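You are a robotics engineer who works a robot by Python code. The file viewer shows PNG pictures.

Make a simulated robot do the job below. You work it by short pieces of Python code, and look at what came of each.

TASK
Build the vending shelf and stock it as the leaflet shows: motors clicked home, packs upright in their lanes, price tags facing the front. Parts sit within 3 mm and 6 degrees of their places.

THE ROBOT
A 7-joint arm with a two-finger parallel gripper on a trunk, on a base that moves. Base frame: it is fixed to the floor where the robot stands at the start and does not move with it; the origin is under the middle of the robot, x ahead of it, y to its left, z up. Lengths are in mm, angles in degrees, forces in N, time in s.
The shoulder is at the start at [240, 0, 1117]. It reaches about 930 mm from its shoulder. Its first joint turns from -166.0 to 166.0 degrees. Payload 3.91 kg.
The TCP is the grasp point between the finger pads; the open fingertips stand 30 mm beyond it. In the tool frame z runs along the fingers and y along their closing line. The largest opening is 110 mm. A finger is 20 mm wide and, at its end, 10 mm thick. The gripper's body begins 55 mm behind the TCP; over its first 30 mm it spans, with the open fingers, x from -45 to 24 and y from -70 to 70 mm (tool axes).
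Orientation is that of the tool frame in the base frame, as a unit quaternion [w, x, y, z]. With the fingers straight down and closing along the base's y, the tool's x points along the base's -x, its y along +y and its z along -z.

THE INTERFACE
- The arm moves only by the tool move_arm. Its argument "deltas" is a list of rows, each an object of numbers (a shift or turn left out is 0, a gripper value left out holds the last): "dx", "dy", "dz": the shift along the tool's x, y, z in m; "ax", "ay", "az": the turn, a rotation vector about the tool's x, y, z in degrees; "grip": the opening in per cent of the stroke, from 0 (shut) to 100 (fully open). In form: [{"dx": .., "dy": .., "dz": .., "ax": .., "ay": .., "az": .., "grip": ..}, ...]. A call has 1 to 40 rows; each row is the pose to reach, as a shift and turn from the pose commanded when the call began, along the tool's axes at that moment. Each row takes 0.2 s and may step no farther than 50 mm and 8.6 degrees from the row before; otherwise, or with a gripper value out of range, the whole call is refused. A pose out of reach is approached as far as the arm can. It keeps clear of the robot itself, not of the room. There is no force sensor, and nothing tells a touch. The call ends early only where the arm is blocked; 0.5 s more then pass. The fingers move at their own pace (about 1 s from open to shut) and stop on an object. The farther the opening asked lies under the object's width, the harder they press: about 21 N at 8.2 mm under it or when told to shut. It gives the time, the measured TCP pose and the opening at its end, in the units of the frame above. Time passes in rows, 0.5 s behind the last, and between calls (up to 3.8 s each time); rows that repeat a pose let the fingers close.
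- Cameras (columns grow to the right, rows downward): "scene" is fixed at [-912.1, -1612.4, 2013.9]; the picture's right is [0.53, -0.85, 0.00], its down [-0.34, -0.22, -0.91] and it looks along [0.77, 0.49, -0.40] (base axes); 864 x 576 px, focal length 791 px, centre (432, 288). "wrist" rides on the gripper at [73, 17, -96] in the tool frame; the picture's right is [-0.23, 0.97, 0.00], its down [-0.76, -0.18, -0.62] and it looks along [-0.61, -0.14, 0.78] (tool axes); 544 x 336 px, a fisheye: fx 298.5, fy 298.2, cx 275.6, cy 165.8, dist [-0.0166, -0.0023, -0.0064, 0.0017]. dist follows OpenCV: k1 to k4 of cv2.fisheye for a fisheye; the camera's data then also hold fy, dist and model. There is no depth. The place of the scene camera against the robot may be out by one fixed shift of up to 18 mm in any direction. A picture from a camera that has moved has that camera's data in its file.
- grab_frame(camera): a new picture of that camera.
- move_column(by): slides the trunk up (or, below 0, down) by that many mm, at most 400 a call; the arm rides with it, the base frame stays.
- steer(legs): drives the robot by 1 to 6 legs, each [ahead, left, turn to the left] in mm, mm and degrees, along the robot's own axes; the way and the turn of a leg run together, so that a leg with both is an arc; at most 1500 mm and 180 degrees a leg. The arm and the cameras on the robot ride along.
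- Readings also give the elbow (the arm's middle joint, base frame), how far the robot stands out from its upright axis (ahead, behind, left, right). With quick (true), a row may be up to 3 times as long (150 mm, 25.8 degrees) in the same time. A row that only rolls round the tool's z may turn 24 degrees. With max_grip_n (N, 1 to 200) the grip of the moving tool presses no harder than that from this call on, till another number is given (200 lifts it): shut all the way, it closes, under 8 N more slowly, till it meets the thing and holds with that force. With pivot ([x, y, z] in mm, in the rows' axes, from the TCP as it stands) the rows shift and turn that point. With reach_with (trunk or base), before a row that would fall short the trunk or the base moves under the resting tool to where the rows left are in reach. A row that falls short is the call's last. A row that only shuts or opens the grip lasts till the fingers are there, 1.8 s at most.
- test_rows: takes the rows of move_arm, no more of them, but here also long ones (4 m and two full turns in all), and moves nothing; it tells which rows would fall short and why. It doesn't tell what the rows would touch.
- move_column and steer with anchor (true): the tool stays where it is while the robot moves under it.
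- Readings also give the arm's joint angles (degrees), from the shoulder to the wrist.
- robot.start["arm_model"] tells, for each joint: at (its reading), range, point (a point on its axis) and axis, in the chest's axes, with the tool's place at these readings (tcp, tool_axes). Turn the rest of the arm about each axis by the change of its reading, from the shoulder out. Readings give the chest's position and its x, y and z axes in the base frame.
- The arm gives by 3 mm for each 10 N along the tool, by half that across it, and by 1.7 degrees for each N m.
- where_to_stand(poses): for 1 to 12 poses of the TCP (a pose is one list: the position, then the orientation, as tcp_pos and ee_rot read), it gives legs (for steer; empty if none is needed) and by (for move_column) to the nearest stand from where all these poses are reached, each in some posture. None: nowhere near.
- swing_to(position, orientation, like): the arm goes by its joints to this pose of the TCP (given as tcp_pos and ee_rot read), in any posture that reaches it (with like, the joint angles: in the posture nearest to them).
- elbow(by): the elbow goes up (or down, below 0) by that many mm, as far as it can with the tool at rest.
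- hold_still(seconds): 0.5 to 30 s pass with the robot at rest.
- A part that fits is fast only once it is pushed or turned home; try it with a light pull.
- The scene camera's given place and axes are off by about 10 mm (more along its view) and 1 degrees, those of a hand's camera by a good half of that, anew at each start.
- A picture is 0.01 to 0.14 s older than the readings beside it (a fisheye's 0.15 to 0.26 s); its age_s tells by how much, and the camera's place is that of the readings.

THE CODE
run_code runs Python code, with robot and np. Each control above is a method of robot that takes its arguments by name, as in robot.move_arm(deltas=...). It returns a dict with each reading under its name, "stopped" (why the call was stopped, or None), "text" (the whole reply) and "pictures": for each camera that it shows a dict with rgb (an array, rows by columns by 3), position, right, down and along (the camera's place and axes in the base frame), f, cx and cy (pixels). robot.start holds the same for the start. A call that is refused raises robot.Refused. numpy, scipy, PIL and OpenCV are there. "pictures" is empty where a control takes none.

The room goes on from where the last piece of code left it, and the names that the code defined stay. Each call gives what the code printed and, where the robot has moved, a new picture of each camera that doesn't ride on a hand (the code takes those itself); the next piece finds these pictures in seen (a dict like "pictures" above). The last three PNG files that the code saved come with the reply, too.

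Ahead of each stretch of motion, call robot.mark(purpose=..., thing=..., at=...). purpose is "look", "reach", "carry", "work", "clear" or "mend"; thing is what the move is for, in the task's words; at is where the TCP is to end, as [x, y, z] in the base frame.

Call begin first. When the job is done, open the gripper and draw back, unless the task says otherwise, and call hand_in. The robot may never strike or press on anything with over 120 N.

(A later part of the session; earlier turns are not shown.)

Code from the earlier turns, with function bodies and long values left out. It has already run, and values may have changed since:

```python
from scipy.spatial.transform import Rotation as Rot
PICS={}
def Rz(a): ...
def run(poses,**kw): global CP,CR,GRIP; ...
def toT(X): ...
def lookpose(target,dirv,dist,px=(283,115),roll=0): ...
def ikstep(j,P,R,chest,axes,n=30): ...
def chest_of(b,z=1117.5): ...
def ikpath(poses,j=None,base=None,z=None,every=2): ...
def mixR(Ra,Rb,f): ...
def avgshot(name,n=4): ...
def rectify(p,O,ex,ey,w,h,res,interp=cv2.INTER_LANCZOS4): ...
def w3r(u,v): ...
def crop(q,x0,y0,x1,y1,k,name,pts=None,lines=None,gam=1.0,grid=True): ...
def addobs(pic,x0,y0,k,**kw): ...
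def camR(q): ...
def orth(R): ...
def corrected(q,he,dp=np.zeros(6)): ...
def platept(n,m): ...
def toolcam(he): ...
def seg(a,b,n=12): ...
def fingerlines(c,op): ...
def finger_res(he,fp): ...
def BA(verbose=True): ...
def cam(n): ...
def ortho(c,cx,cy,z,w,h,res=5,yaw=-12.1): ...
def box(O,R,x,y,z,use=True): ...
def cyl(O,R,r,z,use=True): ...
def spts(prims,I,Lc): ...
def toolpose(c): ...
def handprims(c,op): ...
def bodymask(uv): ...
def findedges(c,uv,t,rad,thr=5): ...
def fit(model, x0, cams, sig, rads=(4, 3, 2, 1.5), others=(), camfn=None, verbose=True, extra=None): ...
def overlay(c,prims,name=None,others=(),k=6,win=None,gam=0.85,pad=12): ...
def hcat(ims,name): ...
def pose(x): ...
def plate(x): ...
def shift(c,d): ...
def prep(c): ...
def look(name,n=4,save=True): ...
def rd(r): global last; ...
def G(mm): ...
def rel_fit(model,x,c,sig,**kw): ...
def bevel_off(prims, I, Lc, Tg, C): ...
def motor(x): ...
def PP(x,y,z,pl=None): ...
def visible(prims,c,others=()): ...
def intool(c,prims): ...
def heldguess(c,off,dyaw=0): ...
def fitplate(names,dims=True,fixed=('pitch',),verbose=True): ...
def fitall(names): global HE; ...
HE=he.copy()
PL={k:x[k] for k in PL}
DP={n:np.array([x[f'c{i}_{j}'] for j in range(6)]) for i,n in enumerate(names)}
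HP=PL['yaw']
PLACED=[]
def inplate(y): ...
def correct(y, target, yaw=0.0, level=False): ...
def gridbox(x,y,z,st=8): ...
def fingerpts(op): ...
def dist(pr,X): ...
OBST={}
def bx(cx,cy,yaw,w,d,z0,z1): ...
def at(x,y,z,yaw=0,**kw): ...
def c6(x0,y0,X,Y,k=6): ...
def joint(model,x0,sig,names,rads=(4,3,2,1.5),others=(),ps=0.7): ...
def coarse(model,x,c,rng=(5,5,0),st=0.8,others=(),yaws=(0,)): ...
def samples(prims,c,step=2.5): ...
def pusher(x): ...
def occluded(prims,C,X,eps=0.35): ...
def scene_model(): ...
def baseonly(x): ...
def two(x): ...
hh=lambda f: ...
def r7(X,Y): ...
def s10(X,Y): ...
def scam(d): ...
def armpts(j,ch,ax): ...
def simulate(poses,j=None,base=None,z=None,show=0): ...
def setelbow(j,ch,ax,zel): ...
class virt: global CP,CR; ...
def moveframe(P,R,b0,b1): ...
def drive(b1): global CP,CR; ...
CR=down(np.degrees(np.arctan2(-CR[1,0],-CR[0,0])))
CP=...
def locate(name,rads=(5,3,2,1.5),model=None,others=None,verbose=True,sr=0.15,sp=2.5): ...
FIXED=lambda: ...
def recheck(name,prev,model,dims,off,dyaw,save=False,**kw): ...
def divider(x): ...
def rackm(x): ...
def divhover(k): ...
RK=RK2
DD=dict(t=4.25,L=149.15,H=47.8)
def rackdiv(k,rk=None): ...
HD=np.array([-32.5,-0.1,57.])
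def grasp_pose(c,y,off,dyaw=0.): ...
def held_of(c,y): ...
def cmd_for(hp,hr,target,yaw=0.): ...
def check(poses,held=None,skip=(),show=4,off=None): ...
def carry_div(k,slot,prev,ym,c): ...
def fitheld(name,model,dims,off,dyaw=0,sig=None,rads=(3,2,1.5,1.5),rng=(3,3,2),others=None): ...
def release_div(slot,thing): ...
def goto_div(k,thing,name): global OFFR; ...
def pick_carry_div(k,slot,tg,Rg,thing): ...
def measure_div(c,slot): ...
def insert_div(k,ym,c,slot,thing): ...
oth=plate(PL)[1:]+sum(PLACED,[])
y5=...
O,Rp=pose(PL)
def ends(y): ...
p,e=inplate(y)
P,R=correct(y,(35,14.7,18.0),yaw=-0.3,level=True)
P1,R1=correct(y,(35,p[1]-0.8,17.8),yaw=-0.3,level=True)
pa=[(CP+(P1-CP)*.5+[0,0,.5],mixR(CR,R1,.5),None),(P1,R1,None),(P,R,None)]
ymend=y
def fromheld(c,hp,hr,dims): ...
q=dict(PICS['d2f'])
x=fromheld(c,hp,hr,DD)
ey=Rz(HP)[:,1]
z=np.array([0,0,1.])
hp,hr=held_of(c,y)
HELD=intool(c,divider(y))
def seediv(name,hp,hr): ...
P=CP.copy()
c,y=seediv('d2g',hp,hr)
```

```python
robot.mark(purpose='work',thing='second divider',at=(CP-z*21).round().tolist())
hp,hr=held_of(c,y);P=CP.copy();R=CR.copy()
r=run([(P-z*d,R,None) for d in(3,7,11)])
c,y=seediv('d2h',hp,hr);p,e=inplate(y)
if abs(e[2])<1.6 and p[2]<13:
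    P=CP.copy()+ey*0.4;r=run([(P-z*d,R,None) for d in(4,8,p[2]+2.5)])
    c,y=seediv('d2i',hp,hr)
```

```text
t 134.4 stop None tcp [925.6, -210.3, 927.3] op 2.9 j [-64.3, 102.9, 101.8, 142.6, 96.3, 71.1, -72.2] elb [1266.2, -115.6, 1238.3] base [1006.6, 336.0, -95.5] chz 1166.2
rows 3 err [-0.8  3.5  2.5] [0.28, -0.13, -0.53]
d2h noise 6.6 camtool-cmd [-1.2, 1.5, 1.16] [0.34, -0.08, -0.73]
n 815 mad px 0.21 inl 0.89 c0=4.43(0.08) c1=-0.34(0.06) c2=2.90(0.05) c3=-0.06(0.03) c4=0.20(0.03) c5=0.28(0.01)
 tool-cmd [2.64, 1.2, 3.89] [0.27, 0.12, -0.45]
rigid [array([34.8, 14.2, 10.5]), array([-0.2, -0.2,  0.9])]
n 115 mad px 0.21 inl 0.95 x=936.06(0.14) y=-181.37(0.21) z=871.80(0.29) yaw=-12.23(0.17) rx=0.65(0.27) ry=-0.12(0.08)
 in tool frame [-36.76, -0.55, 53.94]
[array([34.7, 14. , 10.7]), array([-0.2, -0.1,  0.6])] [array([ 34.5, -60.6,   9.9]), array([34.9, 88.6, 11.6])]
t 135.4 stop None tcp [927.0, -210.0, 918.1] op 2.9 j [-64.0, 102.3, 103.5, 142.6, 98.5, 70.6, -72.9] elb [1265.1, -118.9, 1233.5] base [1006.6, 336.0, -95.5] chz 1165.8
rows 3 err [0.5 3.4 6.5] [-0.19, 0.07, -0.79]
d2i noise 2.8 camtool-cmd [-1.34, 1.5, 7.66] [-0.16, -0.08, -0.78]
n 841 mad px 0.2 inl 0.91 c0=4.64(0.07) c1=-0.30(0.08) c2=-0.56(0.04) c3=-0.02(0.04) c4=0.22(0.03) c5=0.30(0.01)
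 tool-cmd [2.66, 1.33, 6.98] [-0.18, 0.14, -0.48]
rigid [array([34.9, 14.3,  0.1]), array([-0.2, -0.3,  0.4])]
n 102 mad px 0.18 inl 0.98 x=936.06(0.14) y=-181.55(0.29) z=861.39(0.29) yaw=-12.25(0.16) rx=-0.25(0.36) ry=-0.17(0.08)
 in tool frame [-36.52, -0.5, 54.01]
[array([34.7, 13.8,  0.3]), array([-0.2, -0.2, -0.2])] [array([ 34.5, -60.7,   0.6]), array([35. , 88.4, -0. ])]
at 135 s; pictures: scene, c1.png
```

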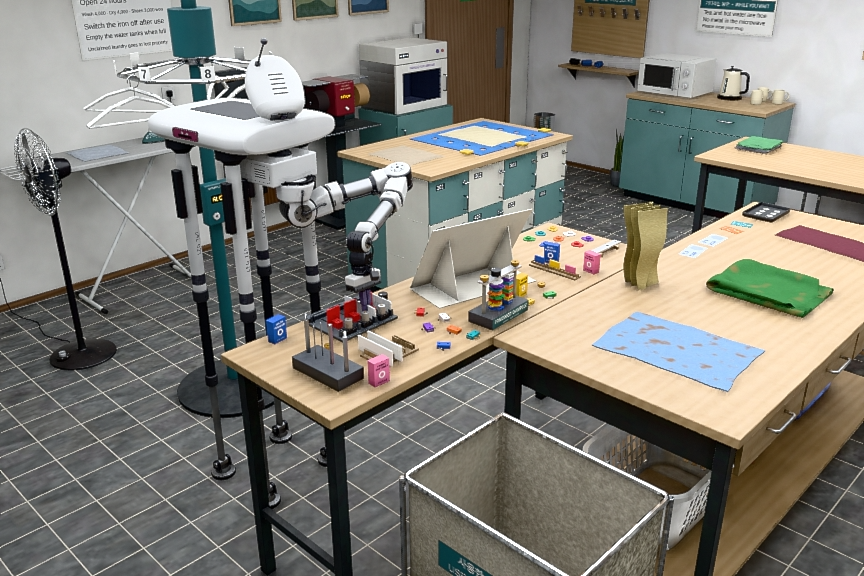

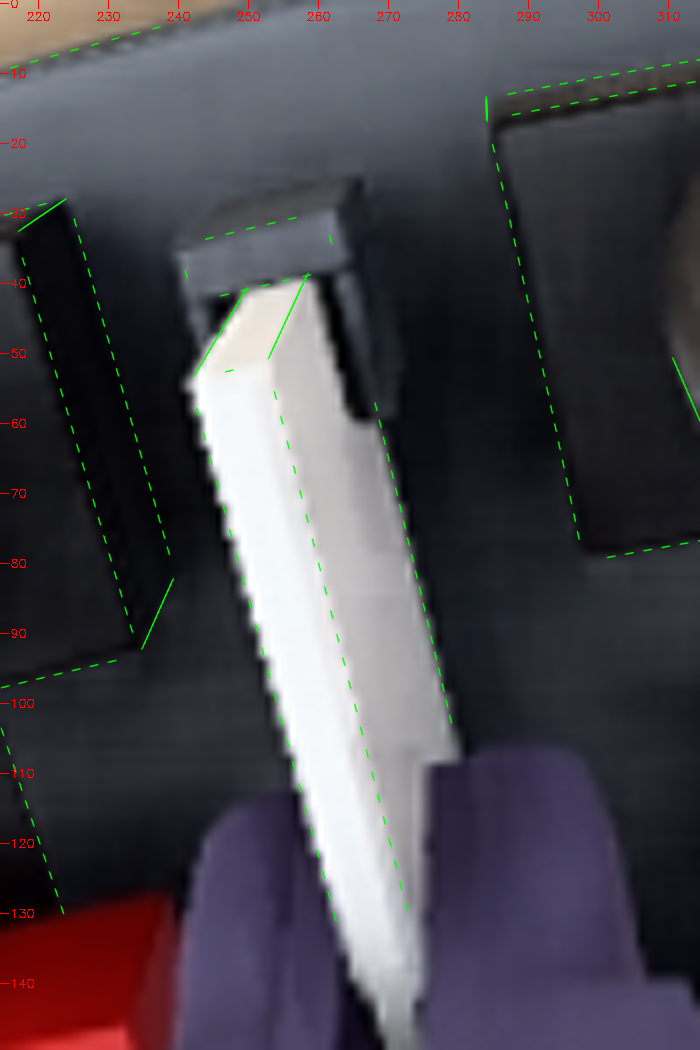

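```python
release_div(35,'second divider')
tg,Rg=goto_div(1,'third divider','d1a')
```

```text
t 136.3 stop None tcp [927.1, -211.3, 914.7] op 20.1 j [-64.0, 101.9, 103.8, 142.2, 98.4, 70.3, -72.5] elb [1262.8, -117.5, 1234.5] base [1006.6, 336.0, -95.5] chz 1165.7
rows 1 err [0.6 2.1 1.1] [0.15, 0.21, -0.54]
clear [(('div35', 'fing'), (6.3, 1)), (('d1', 'fing'), (7.3, 8)), (('motM', 'fing'), (9.2, 1)), (('puM', 'fing'), (9.8, 0))]
arm clear (66, 'leaflet', 8) err 0.0 jmin [-64.4  97.6  95.8  88.7  81.6  71.4 -72.3] jmax [-26.7 104.6 100.9 142.1  95.3  79.6 -54. ]
t 138.5 stop None tcp [767.2, -422.4, 942.0] op 20.1 j [-26.6, 97.7, 100.9, 89.0, 81.8, 79.2, -54.1] elb [1079.9, -249.6, 1206.0] base [1006.6, 336.0, -95.5] chz 1165.7
rows 9 err [-1.2  2.7  1.9] [0.18, 0.14, -0.37]
d1a noise 5.1 camtool-cmd [-4.05, 0.66, 1.2] [0.08, 0.16, -0.41]
n 298 mad px 0.11 inl 0.96 x=790.12(0.08) y=-398.98(0.15) z=856.85(0.60) yaw=-12.72(0.03) dx1=0.34(0.17) dy1=-0.18(0.10) ry1=-0.17(0.09)
{'x': -1.6, 'y': -2.7, 'z': -1.5, 'yaw': -0.2}
move [  0.4  -2.3 -27.4]
at 139 s; pictures: scene, w.png, c1.png
```

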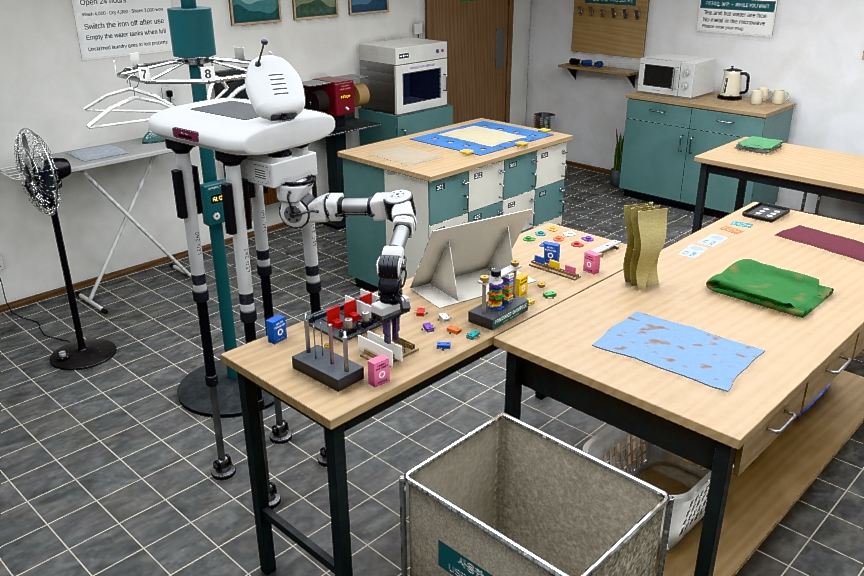

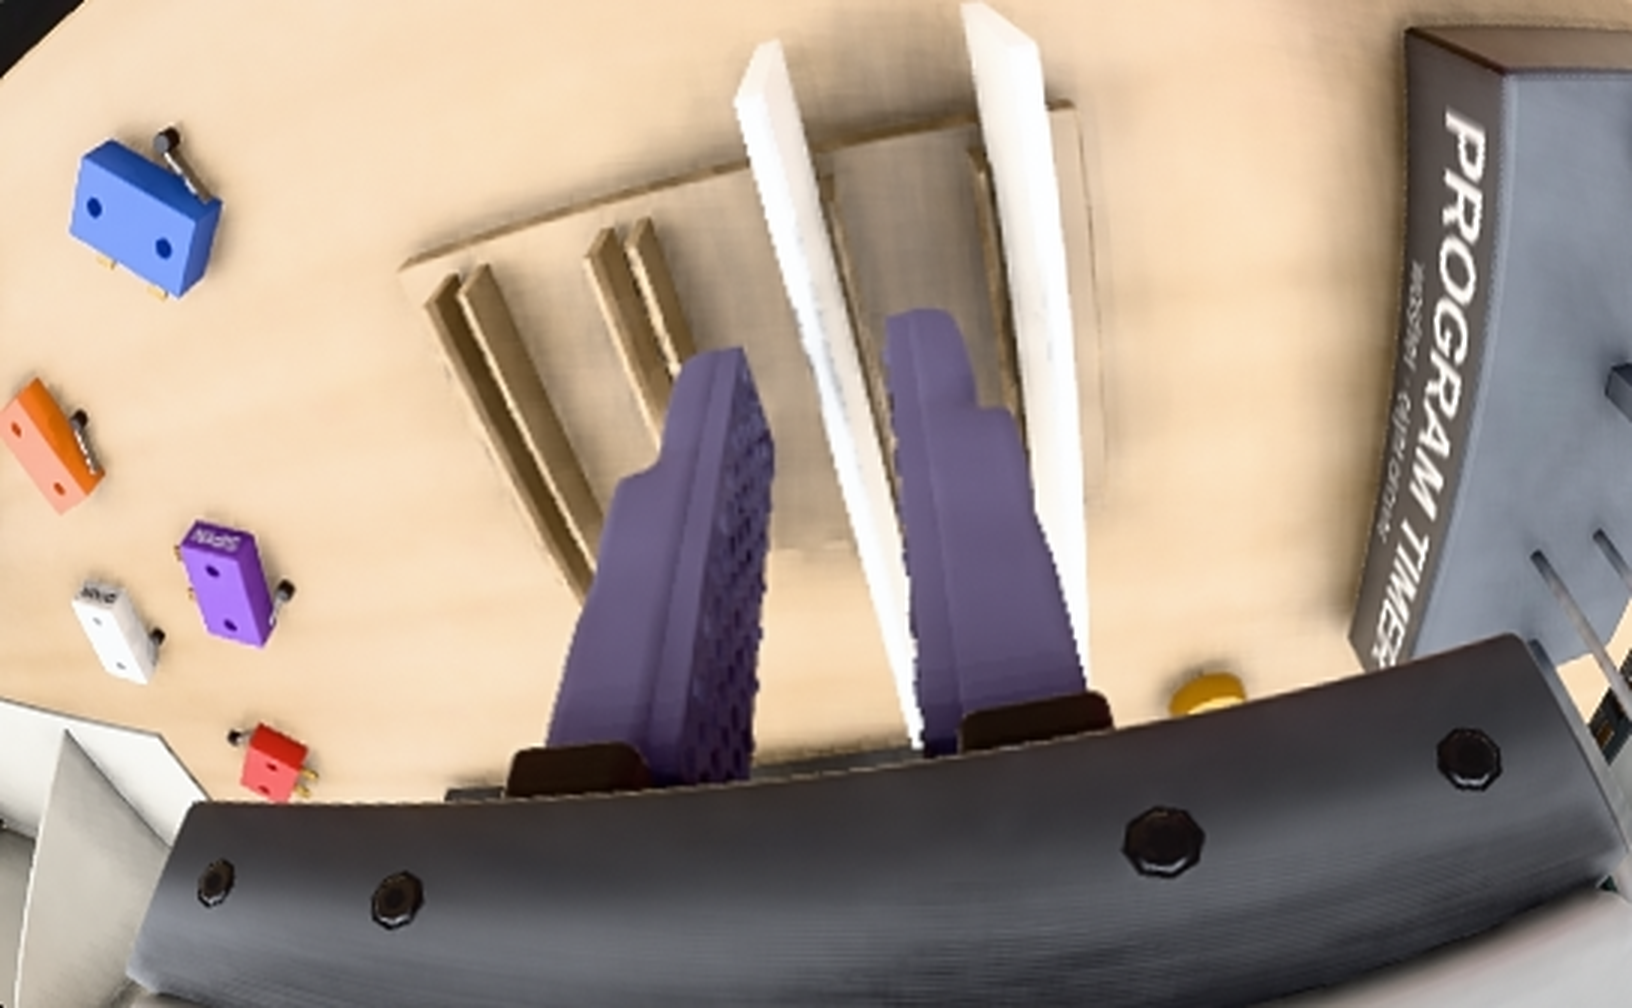

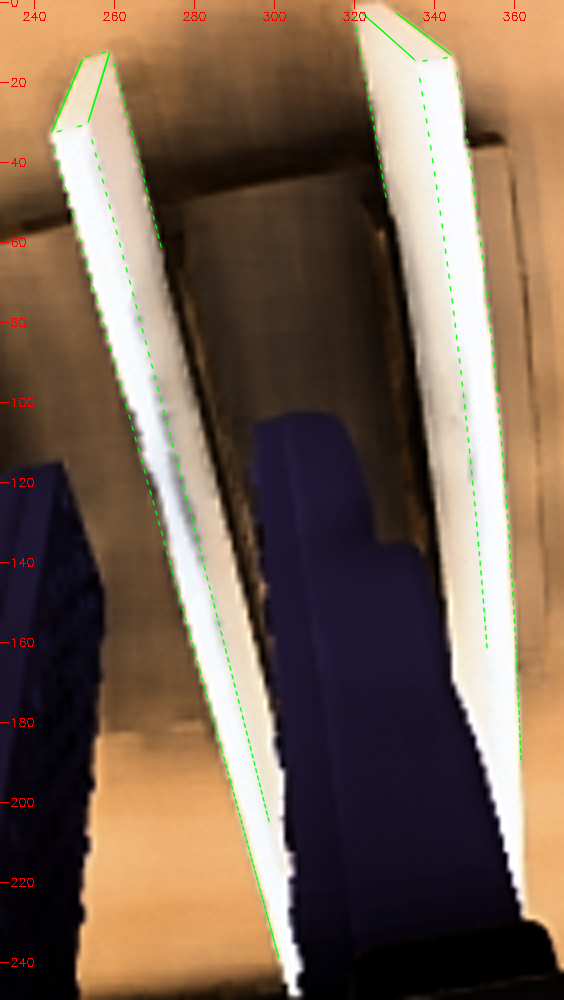

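```python
c,ym=pick_carry_div(1,-35,tg,Rg,'third divider')
```

```text
t 140.2 stop None tcp [768.6, -423.8, 912.4] op 3.2 j [-26.2, 95.7, 102.9, 88.2, 83.7, 77.2, -53.4] elb [1078.2, -254.9, 1190.7] base [1006.6, 336.0, -95.5] chz 1165.7
rows 4 err [-0.1  3.6 -0.3] [0.02, 0.41, -0.6]
d1b noise 6.1 camtool-cmd [-2.29, 0.97, -0.16] [0.05, 0.28, -0.65]
n 115 mad px 0.13 inl 0.98 x=774.22(0.24) y=-392.93(0.17) z=855.64(0.58) yaw=-12.95(0.19)
 in tool frame [-34.45, -0.2, 56.81]
 in plate [-79.42, -226.68, -5.45] [-0.9, 0.12, -0.06]
clear [(('shelf', 'held'), (6.3, 9)), (('puR', 'held'), (7.9, 8)), (('puM', 'held'), (8.0, 8)), (('motM', 'held'), (16.8, 9))]
arm clear (64, 'leaflet', 0) err 0.0 jmin [-51.2  97.1  92.6  88.1  78.5  73.2 -80.4] jmax [-26.4 106.3 101.8 138.8  87.   81.1 -53.6]
t 142.8 stop None tcp [860.4, -195.2, 943.5] op 3.2 j [-51.1, 103.8, 98.4, 138.9, 87.1, 74.1, -79.8] elb [1207.3, -171.0, 1246.4] base [1006.6, 336.0, -95.5] chz 1164.5
rows 10 err [1.7 2.2 0. ] [0.0, 0.0, -0.37]
d1c noise 3.0 camtool-cmd [-0.75, -0.92, -0.52] [-0.0, 0.21, -0.68]
n 922 mad px 0.24 inl 0.79 c0=4.36(0.07) c1=-1.03(0.05) c2=3.09(0.05) c3=-0.07(0.02) c4=-0.06(0.02) c5=0.29(0.02)
 tool-cmd [3.39, -1.89, 2.52] [-0.07, 0.14, -0.39]
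n 135 mad px 0.21 inl 0.97 x=869.57(0.14) y=-165.99(0.17) z=889.77(0.49) yaw=-12.53(0.14)
 in tool frame [-34.23, -0.41, 56.19]
 in plate [-33.55, 15.16, 28.68] [-0.48, 0.13, -0.1]
at 143 s; pictures: scene, c1.png
```

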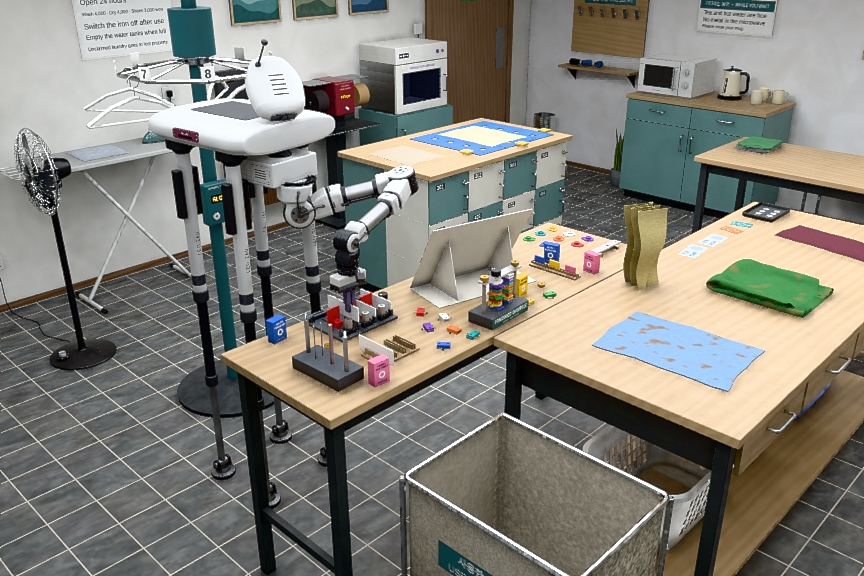

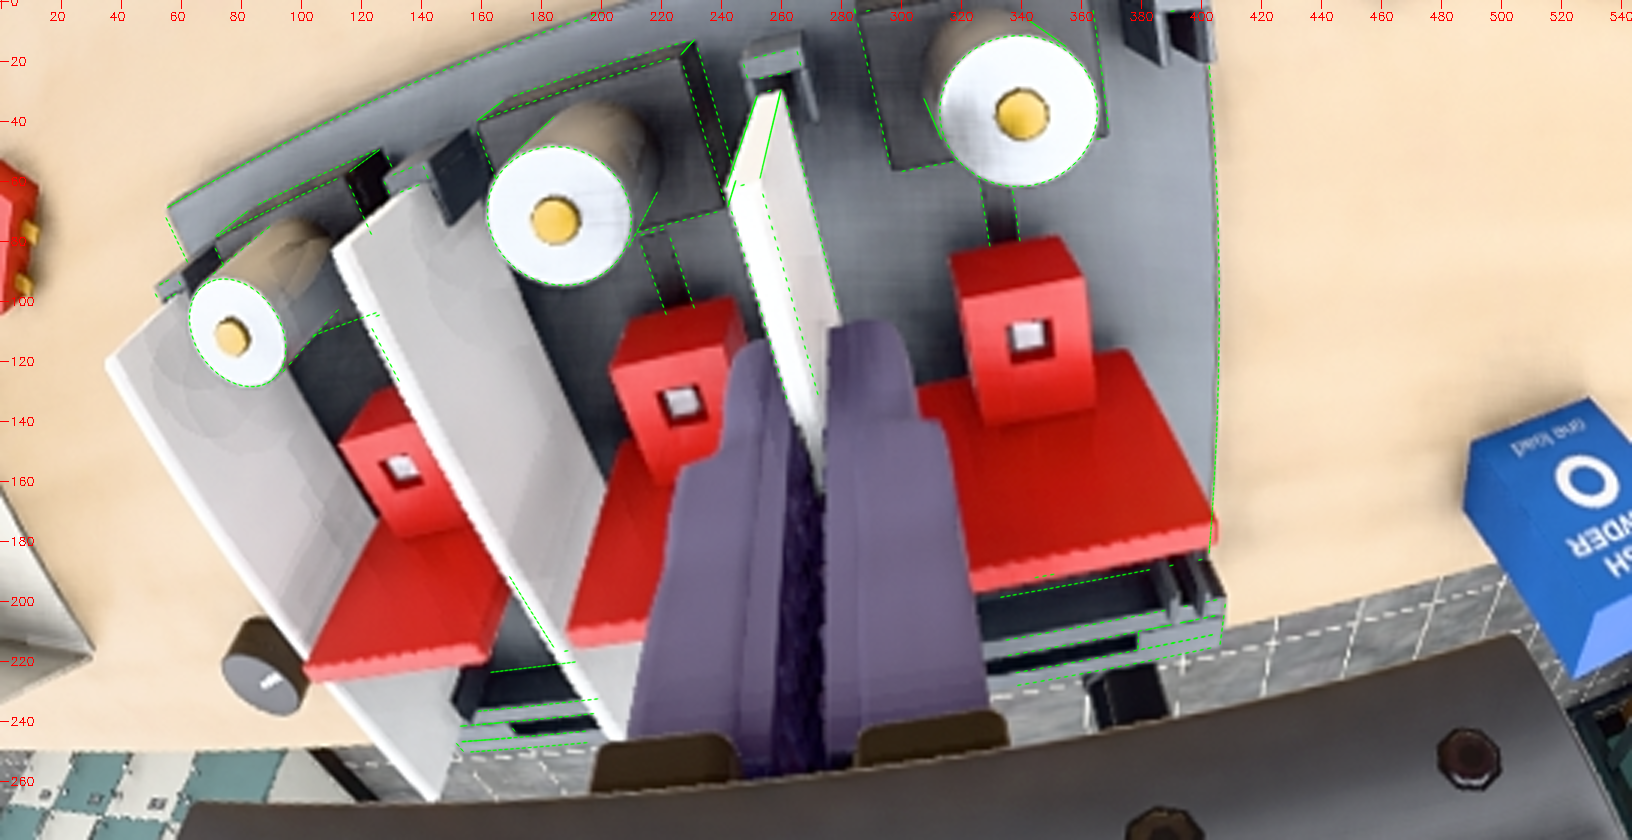

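```python
def insert_div2(k,ym,c,slot,thing):
    global HELD
    P,R=correct(ym,(slot-0.1,15.5,0),yaw=-0.15);hp,hr=held_of(c,ym);HELD=intool(c,divider(ym))
    robot.mark(purpose='work',thing=thing,at=P.round().tolist())
    r=run([(P+z*26.5,R,None),(P+z*23,R,None),(P+z*19.7,R,None)])
    c,y=seediv(f'd{k}d',hp,hr);p,e=inplate(y)
    if abs(e[2])>1.3: return False
    dy=13.9-p[1];P=CP.copy()+ey*dy;d0=p[2]-17.8
    r=run([(P-z*d0*.5,R,None),(P-z*(d0+1),R,None),(P-z*(d0+4),R,None),(P-z*(d0+8),R,None)])
    c,y=seediv(f'd{k}e',hp,hr);p,e=inplate(y)
    if abs(e[2])>1.5 or p[2]>13: return False
    P=CP.copy()+ey*0.5;r=run([(P-z*d,R,None) for d in(p[2]*.45,p[2]*.85,p[2]+2.5)])
    c,y=seediv(f'd{k}f',hp,hr);p,e=inplate(y)
    return p[2]<1.2 and abs(e[2])<1
ok=insert_div2(1,ym,c,-35,'third divider');print(ok)
```

```text
t 143.7 stop None tcp [858.9, -194.9, 934.6] op 3.2 j [-50.5, 103.2, 99.8, 139.0, 88.5, 73.5, -80.8] elb [1203.2, -175.8, 1241.7] base [1006.6, 336.0, -95.5] chz 1164.5
rows 3 err [1.5 1.9 0.1] [0.09, 0.07, -0.37]
d1d noise 5.0 camtool-cmd [0.58, -1.83, 0.68] [0.02, 0.03, -0.53]
n 963 mad px 0.26 inl 0.79 c0=3.27(0.06) c1=1.64(0.05) c2=2.02(0.05) c3=-0.16(0.02) c4=0.15(0.02) c5=0.25(0.01)
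 tool-cmd [3.35, -0.29, 2.44] [-0.15, 0.17, -0.28]
rigid [array([-35.6,  17. ,  19.6]), array([-0. ,  0.1, -0.2])]
n 130 mad px 0.17 inl 0.98 x=868.10(0.13) y=-163.92(0.20) z=880.92(0.29) yaw=-12.21(0.15) rx=-0.14(0.21) ry=-0.02(0.07)
 in tool frame [-34.16, -0.53, 55.93]
[array([-35.4,  16.9,  19.8]), array([-0.2, -0. , -0.1])] [array([-35.6, -57.7,  20. ]), array([-35.2,  91.5,  19.6])]
t 144.9 stop None tcp [856.9, -197.8, 925.5] op 3.2 j [-49.8, 102.6, 101.4, 138.3, 90.0, 73.0, -80.9] elb [1204.2, -178.5, 1234.7] base [1006.6, 336.0, -95.5] chz 1164.5
rows 4 err [0.1 1.9 1. ] [0.09, 0.07, -0.45]
d1e noise 8.1 camtool-cmd [-0.58, 0.77, 1.6] [0.06, -0.05, -0.52]
n 908 mad px 0.25 inl 0.79 c0=4.12(0.06) c1=-1.43(0.05) c2=1.57(0.04) c3=-0.11(0.02) c4=0.10(0.02) c5=0.13(0.01)
 tool-cmd [3.25, -0.77, 2.99] [-0.05, 0.05, -0.39]
rigid [array([-35.4,  13.6,  10.2]), array([-0.2,  0. , -0.1])]
n 110 mad px 0.14 inl 0.97 x=867.62(0.13) y=-167.58(0.29) z=871.47(0.29) yaw=-12.52(0.16) rx=-0.38(0.29) ry=-0.18(0.08)
 in tool frame [-33.83, -0.66, 55.97]
[array([-35.1,  13.2,  10.4]), array([-0.5, -0.2, -0.4])] [array([-35.7, -61.4,  10.9]), array([-34.5,  87.8,   9.9])]
t 145.7 stop None tcp [857.4, -196.9, 919.2] op 3.2 j [-49.3, 101.9, 102.9, 138.2, 91.6, 72.6, -81.4] elb [1203.1, -178.2, 1231.5] base [1006.7, 336.0, -95.5] chz 1164.6
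rows 3 err [0.5 2.3 7.6] [0.0, 0.0, -0.37]
d1f noise 5.2 camtool-cmd [-0.2, 0.4, 6.54] [-0.14, -0.06, -0.42]
n 863 mad px 0.21 inl 0.8 c0=3.96(0.06) c1=-0.31(0.07) c2=0.23(0.04) c3=-0.25(0.03) c4=0.20(0.02) c5=0.11(0.01)
 tool-cmd [3.33, -0.24, 6.38] [-0.39, 0.15, -0.31]
rigid [array([-35.5,  14.3,   0.5]), array([-0.1,  0.1, -0.4])]
n 103 mad px 0.14 inl 0.93 x=867.63(0.13) y=-167.03(0.32) z=861.76(0.29) yaw=-12.48(0.16) rx=-0.91(0.32) ry=-0.15(0.08)
 in tool frame [-33.68, -0.66, 55.99]
[array([-35.2,  13.7,   0.7]), array([-0.4, -0.2, -0.9])] [array([-35.8, -60.8,   1.9]), array([-34.7,  88.3,  -0.5])]
True
at 146 s; pictures: scene, c1.png
```

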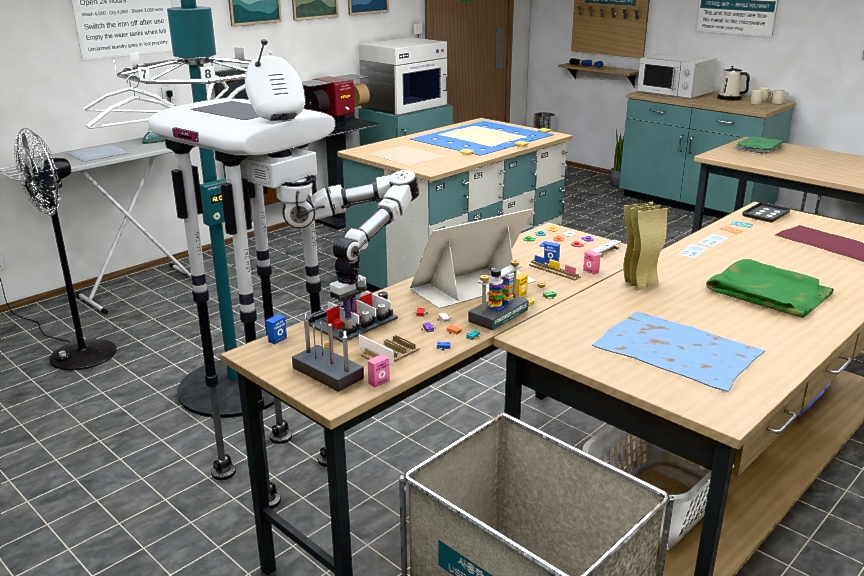

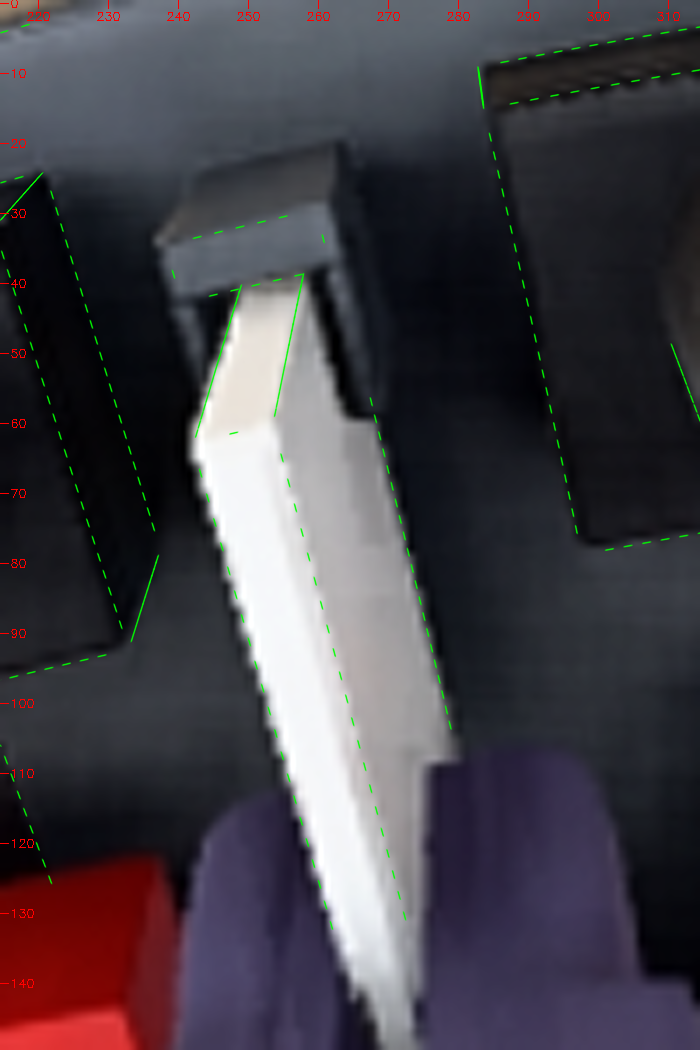

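```python
release_div(-35,'third divider')
tg,Rg=goto_div(0,'fourth divider','d0a')
```

```text
t 146.4 stop None tcp [858.6, -197.2, 915.0] op 19.8 j [-49.1, 101.8, 103.2, 138.1, 91.9, 72.4, -81.6] elb [1202.1, -182.5, 1231.8] base [1006.6, 336.0, -95.5] chz 1163.9
rows 1 err [1.7 2.  1.4] [0.0, 0.0, -0.37]
clear [(('div-35', 'fing'), (6.2, 0)), (('d0', 'fing'), (7.3, 7)), (('motR', 'fing'), (9.7, 1)), (('puR', 'fing'), (11.3, 0))]
arm clear (79, 'leaflet', 5) err 0.0 jmin [-49.7  97.6  96.3  86.1  80.9  73.6 -80.5] jmax [-21.7 104.3 101.1 137.4  88.3  79.8 -56.4]
t 148.4 stop None tcp [729.1, -415.4, 939.6] op 19.8 j [-21.7, 97.7, 101.1, 86.5, 81.2, 79.3, -56.3] elb [1048.1, -256.5, 1206.0] base [1006.6, 336.0, -95.5] chz 1164.0
rows 8 err [-2.2  1.7 -0.5] [0.27, 0.22, -0.37]
d0a noise 2.4 camtool-cmd [-3.68, -1.1, -0.95] [0.31, 0.18, -0.5]
n 239 mad px 0.11 inl 0.94 x=793.54(0.33) y=-401.37(0.49) z=851.33(0.65) yaw=-12.86(0.03) dx0=0.03(0.30) dy0=-0.21(0.49) ry0=0.00(0.09)
{'x': 1.8, 'y': -5.1, 'z': -7.0, 'yaw': -0.3}
move [  3.1  -2.4 -30.8]
at 148 s; pictures: scene, w.png, c1.png
```

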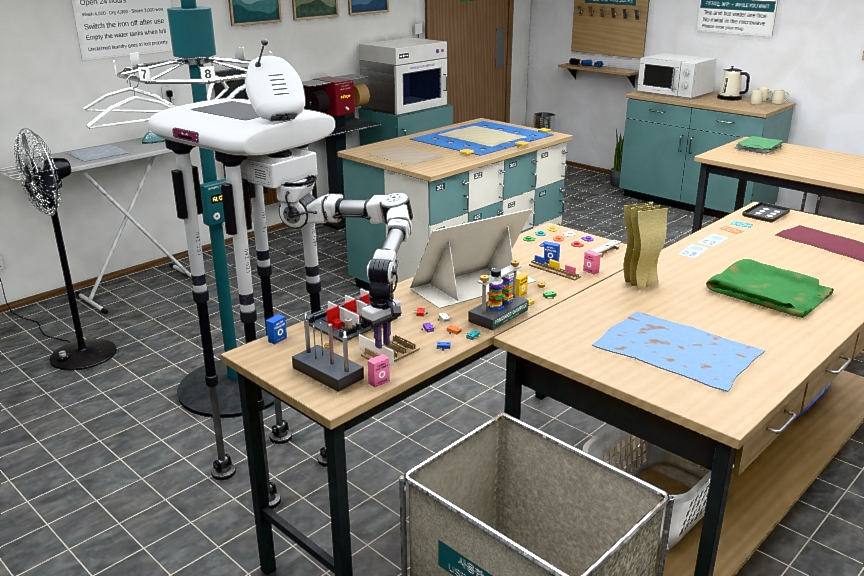

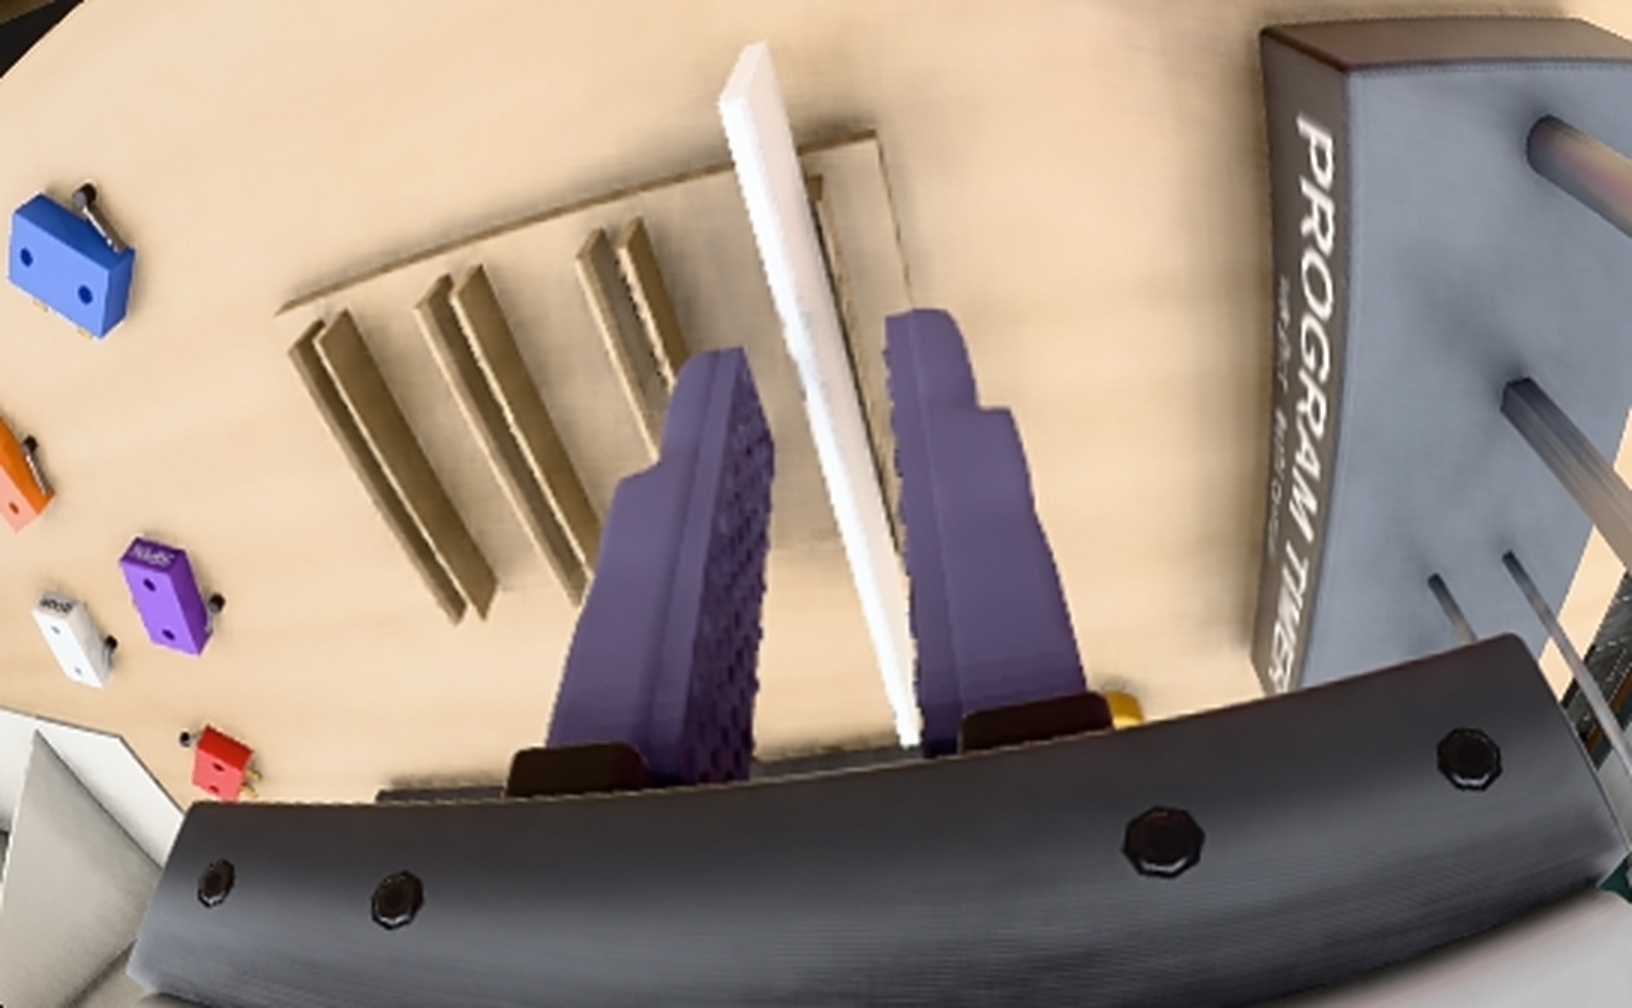

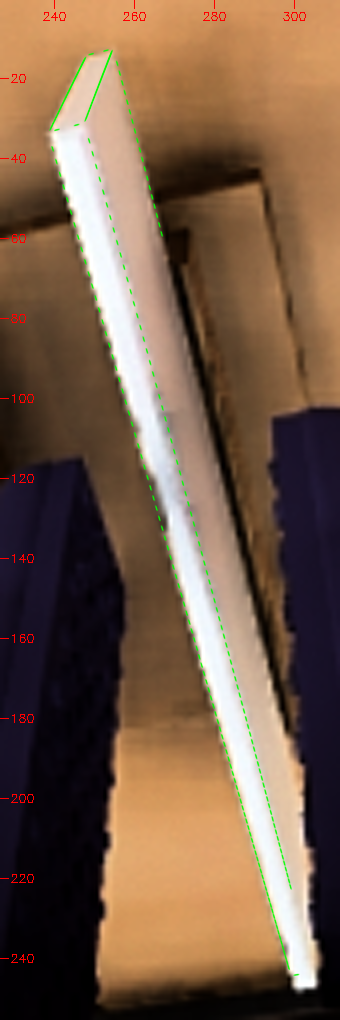

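```python
c=prep(cam('d0a'));k=0
mod=lambda x:rackm(x)[:k+1]+rackm(x)[4:]
x0=dict(RK,z=856.0,x=RK['x']+1,y=RK['y']-3)
xr=coarse(mod,x0,c,(4,4,0),0.5,yaws=(-0.5,0,0.5))
xr=fit(mod,xr,[c],dict(x=2,y=2,z=.5,yaw=1,ry0=.3),rads=(2.5,2,1.5),others=OBST['timer'])
tg,Rg=grasp_pose(c,rackdiv(k,xr),HD,90);print('move',tg-CP)
overlay(c,mod(xr),'c1',k=4,gam=2.5)
```

```text
n 235 mad px 0.12 inl 0.94 x=792.92(0.10) y=-402.04(0.11) z=855.52(0.47) yaw=-12.86(0.03) ry0=-0.28(0.09)
move [  2.5  -3.  -26.6]
at 148 s; pictures: c1.png
```

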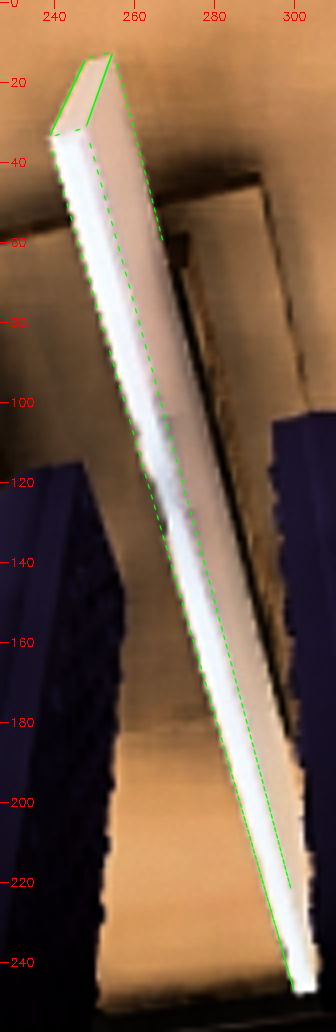

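```python
c,ym=pick_carry_div(0,-105,tg,Rg,'fourth divider')
```

```text
t 150.1 stop None tcp [732.2, -416.9, 913.3] op 2.8 j [-21.6, 96.0, 103.2, 86.4, 83.5, 77.1, -56.1] elb [1048.0, -261.2, 1193.6] base [1006.6, 336.0, -95.5] chz 1164.0
rows 4 err [-1.6  3.2 -0.2] [-0.17, 0.23, -0.62]
d0b noise 5.4 camtool-cmd [-2.39, 0.44, 0.04] [-0.07, 0.27, -0.71]
n 135 mad px 0.11 inl 0.97 x=739.47(0.14) y=-385.54(0.18) z=856.90(0.50) yaw=-13.11(0.15)
 in tool frame [-35.45, -0.12, 56.37]
 in plate [-114.95, -226.72, -4.19] [-1.06, 0.0, -0.39]
clear [(('shelf', 'held'), (6.3, 9)), (('puR', 'held'), (8.3, 9)), (('motR', 'held'), (16.9, 9)), (('motR', 'fing'), (23.4, 9))]
arm clear (80, 'leaflet', 0) err 0.0 jmin [-37.9  97.3  93.5  85.8  78.1  73.  -89.7] jmax [-21.6 106.6 102.1 134.7  85.7  81.2 -55.9]
t 152.5 stop None tcp [789.4, -180.4, 944.5] op 2.8 j [-37.2, 104.1, 98.4, 135.5, 85.8, 74.3, -89.8] elb [1138.3, -221.3, 1247.7] base [1006.6, 336.0, -95.5] chz 1162.6
rows 10 err [-0.7  3.4  1.4] [0.16, -0.02, -0.74]
d0c noise 6.9 camtool-cmd [-0.93, 1.94, 1.48] [0.09, -0.09, -0.87]
n 825 mad px 0.3 inl 0.8 c0=2.67(0.09) c1=-1.67(0.08) c2=2.32(0.10) c3=-0.08(0.03) c4=-0.39(0.03) c5=0.32(0.02)
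 tool-cmd [1.97, 0.34, 3.93] [0.01, -0.48, -0.55]
n 116 mad px 0.11 inl 0.95 x=800.51(0.15) y=-148.85(0.17) z=889.89(0.50) yaw=-12.55(0.14)
 in tool frame [-35.48, -0.36, 57.18]
 in plate [-104.67, 17.5, 28.8] [-0.5, -0.46, 0.11]
at 153 s; pictures: scene, c1.png
```

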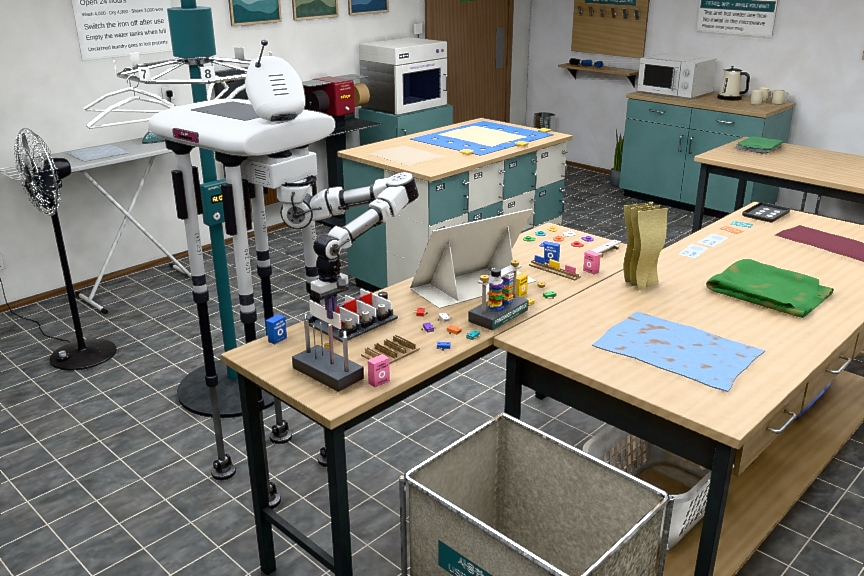

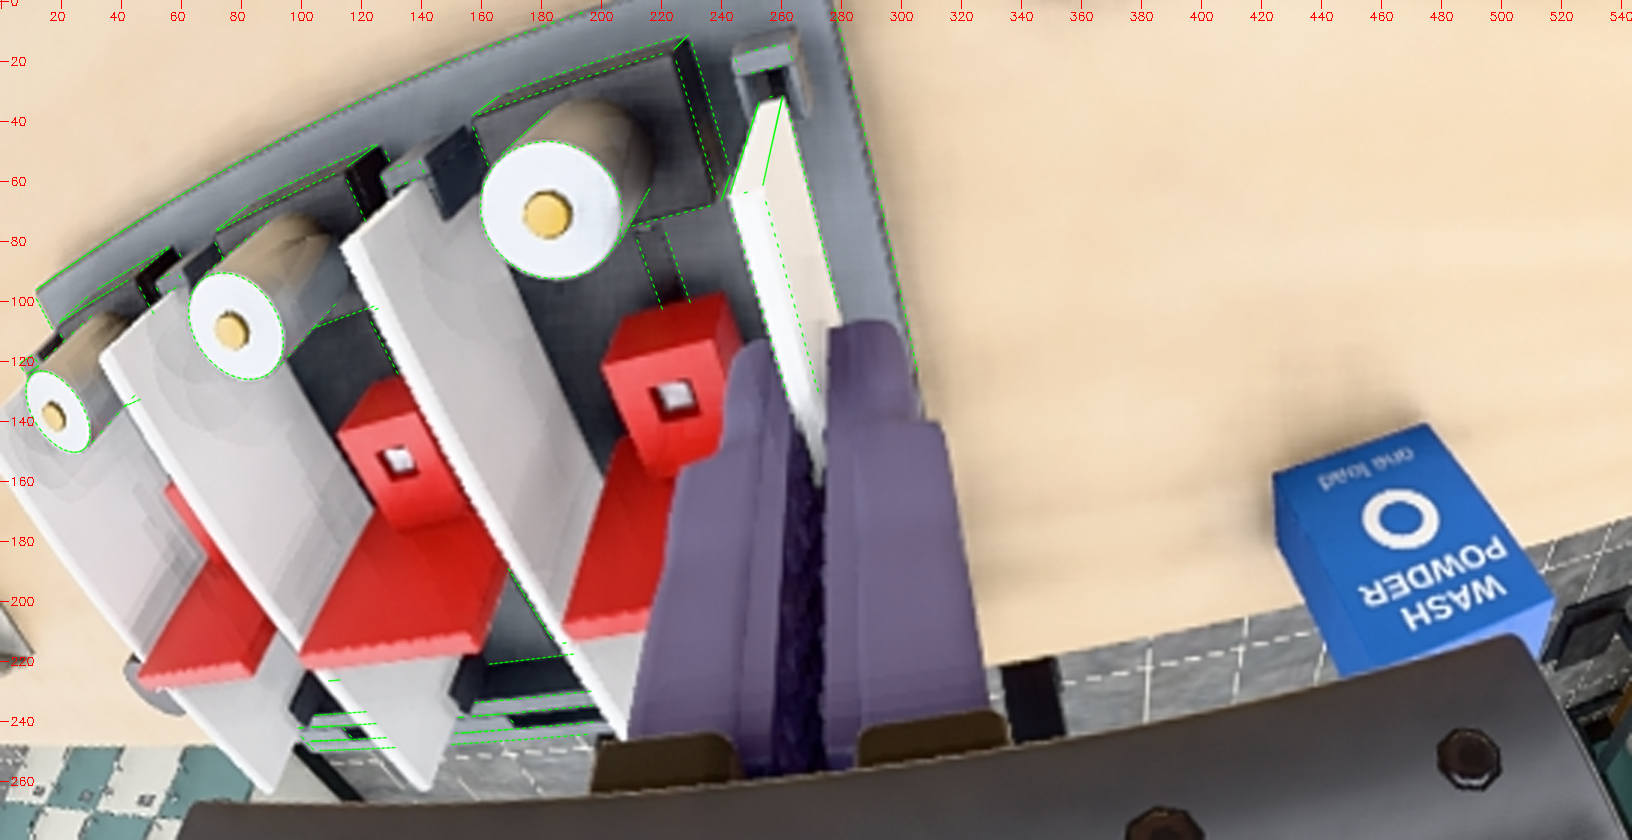

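```python
ok=insert_div2(0,ym,c,-105,'fourth divider');print(ok)
```

```text
t 153.5 stop None tcp [790.3, -183.7, 933.0] op 2.8 j [-36.7, 103.3, 100.0, 134.8, 87.2, 73.7, -90.1] elb [1135.9, -218.7, 1239.3] base [1006.6, 336.0, -95.5] chz 1162.6
rows 3 err [ 0.8  2.  -1. ] [0.07, -0.09, -0.52]
d0d noise 4.0 camtool-cmd [-0.89, 0.48, 1.37] [0.16, -0.11, -0.68]
n 813 mad px 0.33 inl 0.78 c0=2.64(0.07) c1=0.42(0.07) c2=0.40(0.10) c3=-0.25(0.03) c4=-0.33(0.03) c5=-0.01(0.02)
 tool-cmd [2.25, 0.52, 1.67] [-0.09, -0.44, -0.69]
rigid [array([-104.8,   15.6,   17.4]), array([-0.3, -0.4, -0. ])]
n 107 mad px 0.08 inl 0.97 x=800.10(0.14) y=-150.19(0.22) z=878.55(0.30) yaw=-12.24(0.18) rx=0.62(0.22) ry=-0.50(0.07)
 in tool frame [-35.99, -0.36, 57.09]
[array([-104.8,   16.1,   17.5]), array([-0.2, -0.5,  0.6])] [array([-105. ,  -58.5,   16.6]), array([-104.5,   90.7,   18.3])]
t 154.6 stop None tcp [788.1, -185.1, 926.6] op 2.8 j [-36.4, 102.8, 101.3, 134.4, 88.4, 73.2, -90.2] elb [1134.3, -223.7, 1234.9] base [1006.6, 336.0, -95.5] chz 1162.6
rows 4 err [-1.   2.8  0.3] [0.07, -0.09, -0.52]
d0e noise 5.5 camtool-cmd [-0.6, 0.99, 0.61] [0.13, -0.14, -0.66]
n 705 mad px 0.28 inl 0.81 c0=2.92(0.08) c1=-0.06(0.08) c2=2.01(0.12) c3=-0.21(0.03) c4=0.07(0.04) c5=0.15(0.02)
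 tool-cmd [2.05, 0.7, 2.34] [-0.08, -0.07, -0.52]
rigid [array([-105.5,   13.5,   10.3]), array([-0.1, -0.1, -0.1])]
n 104 mad px 0.14 inl 1.0 x=799.03(0.14) y=-152.49(0.31) z=871.54(0.30) yaw=-12.27(0.19) rx=0.21(0.31) ry=-0.17(0.08)
 in tool frame [-35.64, -0.49, 57.06]
[array([-105.4,   13.6,   10.5]), array([-0.2, -0.2,  0.2])] [array([-105.6,  -60.9,   10.2]), array([-105.1,   88.2,   10.7])]
t 155.5 stop None tcp [790.2, -183.8, 919.2] op 2.8 j [-36.0, 102.1, 102.8, 134.4, 90.3, 72.6, -90.8] elb [1132.2, -223.1, 1234.6] base [1006.6, 336.0, -95.5] chz 1163.2
rows 3 err [1.  3.6 5.9] [-0.25, -0.06, -0.61]
d0f noise 4.5 camtool-cmd [-0.37, 0.51, 5.26] [-0.3, -0.13, -0.62]
n 640 mad px 0.24 inl 0.83 c0=2.87(0.08) c1=0.54(0.10) c2=-0.46(0.08) c3=-0.23(0.05) c4=-0.18(0.04) c5=0.10(0.02)
 tool-cmd [2.66, 0.76, 4.64] [-0.53, -0.31, -0.53]
rigid [array([-104.6,   13.8,   -0.6]), array([-0.1, -0.4, -0.5])]
n 93 mad px 0.14 inl 0.97 x=799.97(0.15) y=-152.85(0.41) z=860.67(0.30) yaw=-12.40(0.20) rx=-0.66(0.40) ry=-0.54(0.09)
 in tool frame [-35.2, -0.57, 57.04]
[array([-104.4,   13.5,   -0.4]), array([-0.4, -0.5, -0.7])] [array([-104.8,  -61.1,    0.4]), array([-103.9,   88.1,   -1.3])]
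True
at 155 s; pictures: scene, c1.png
```

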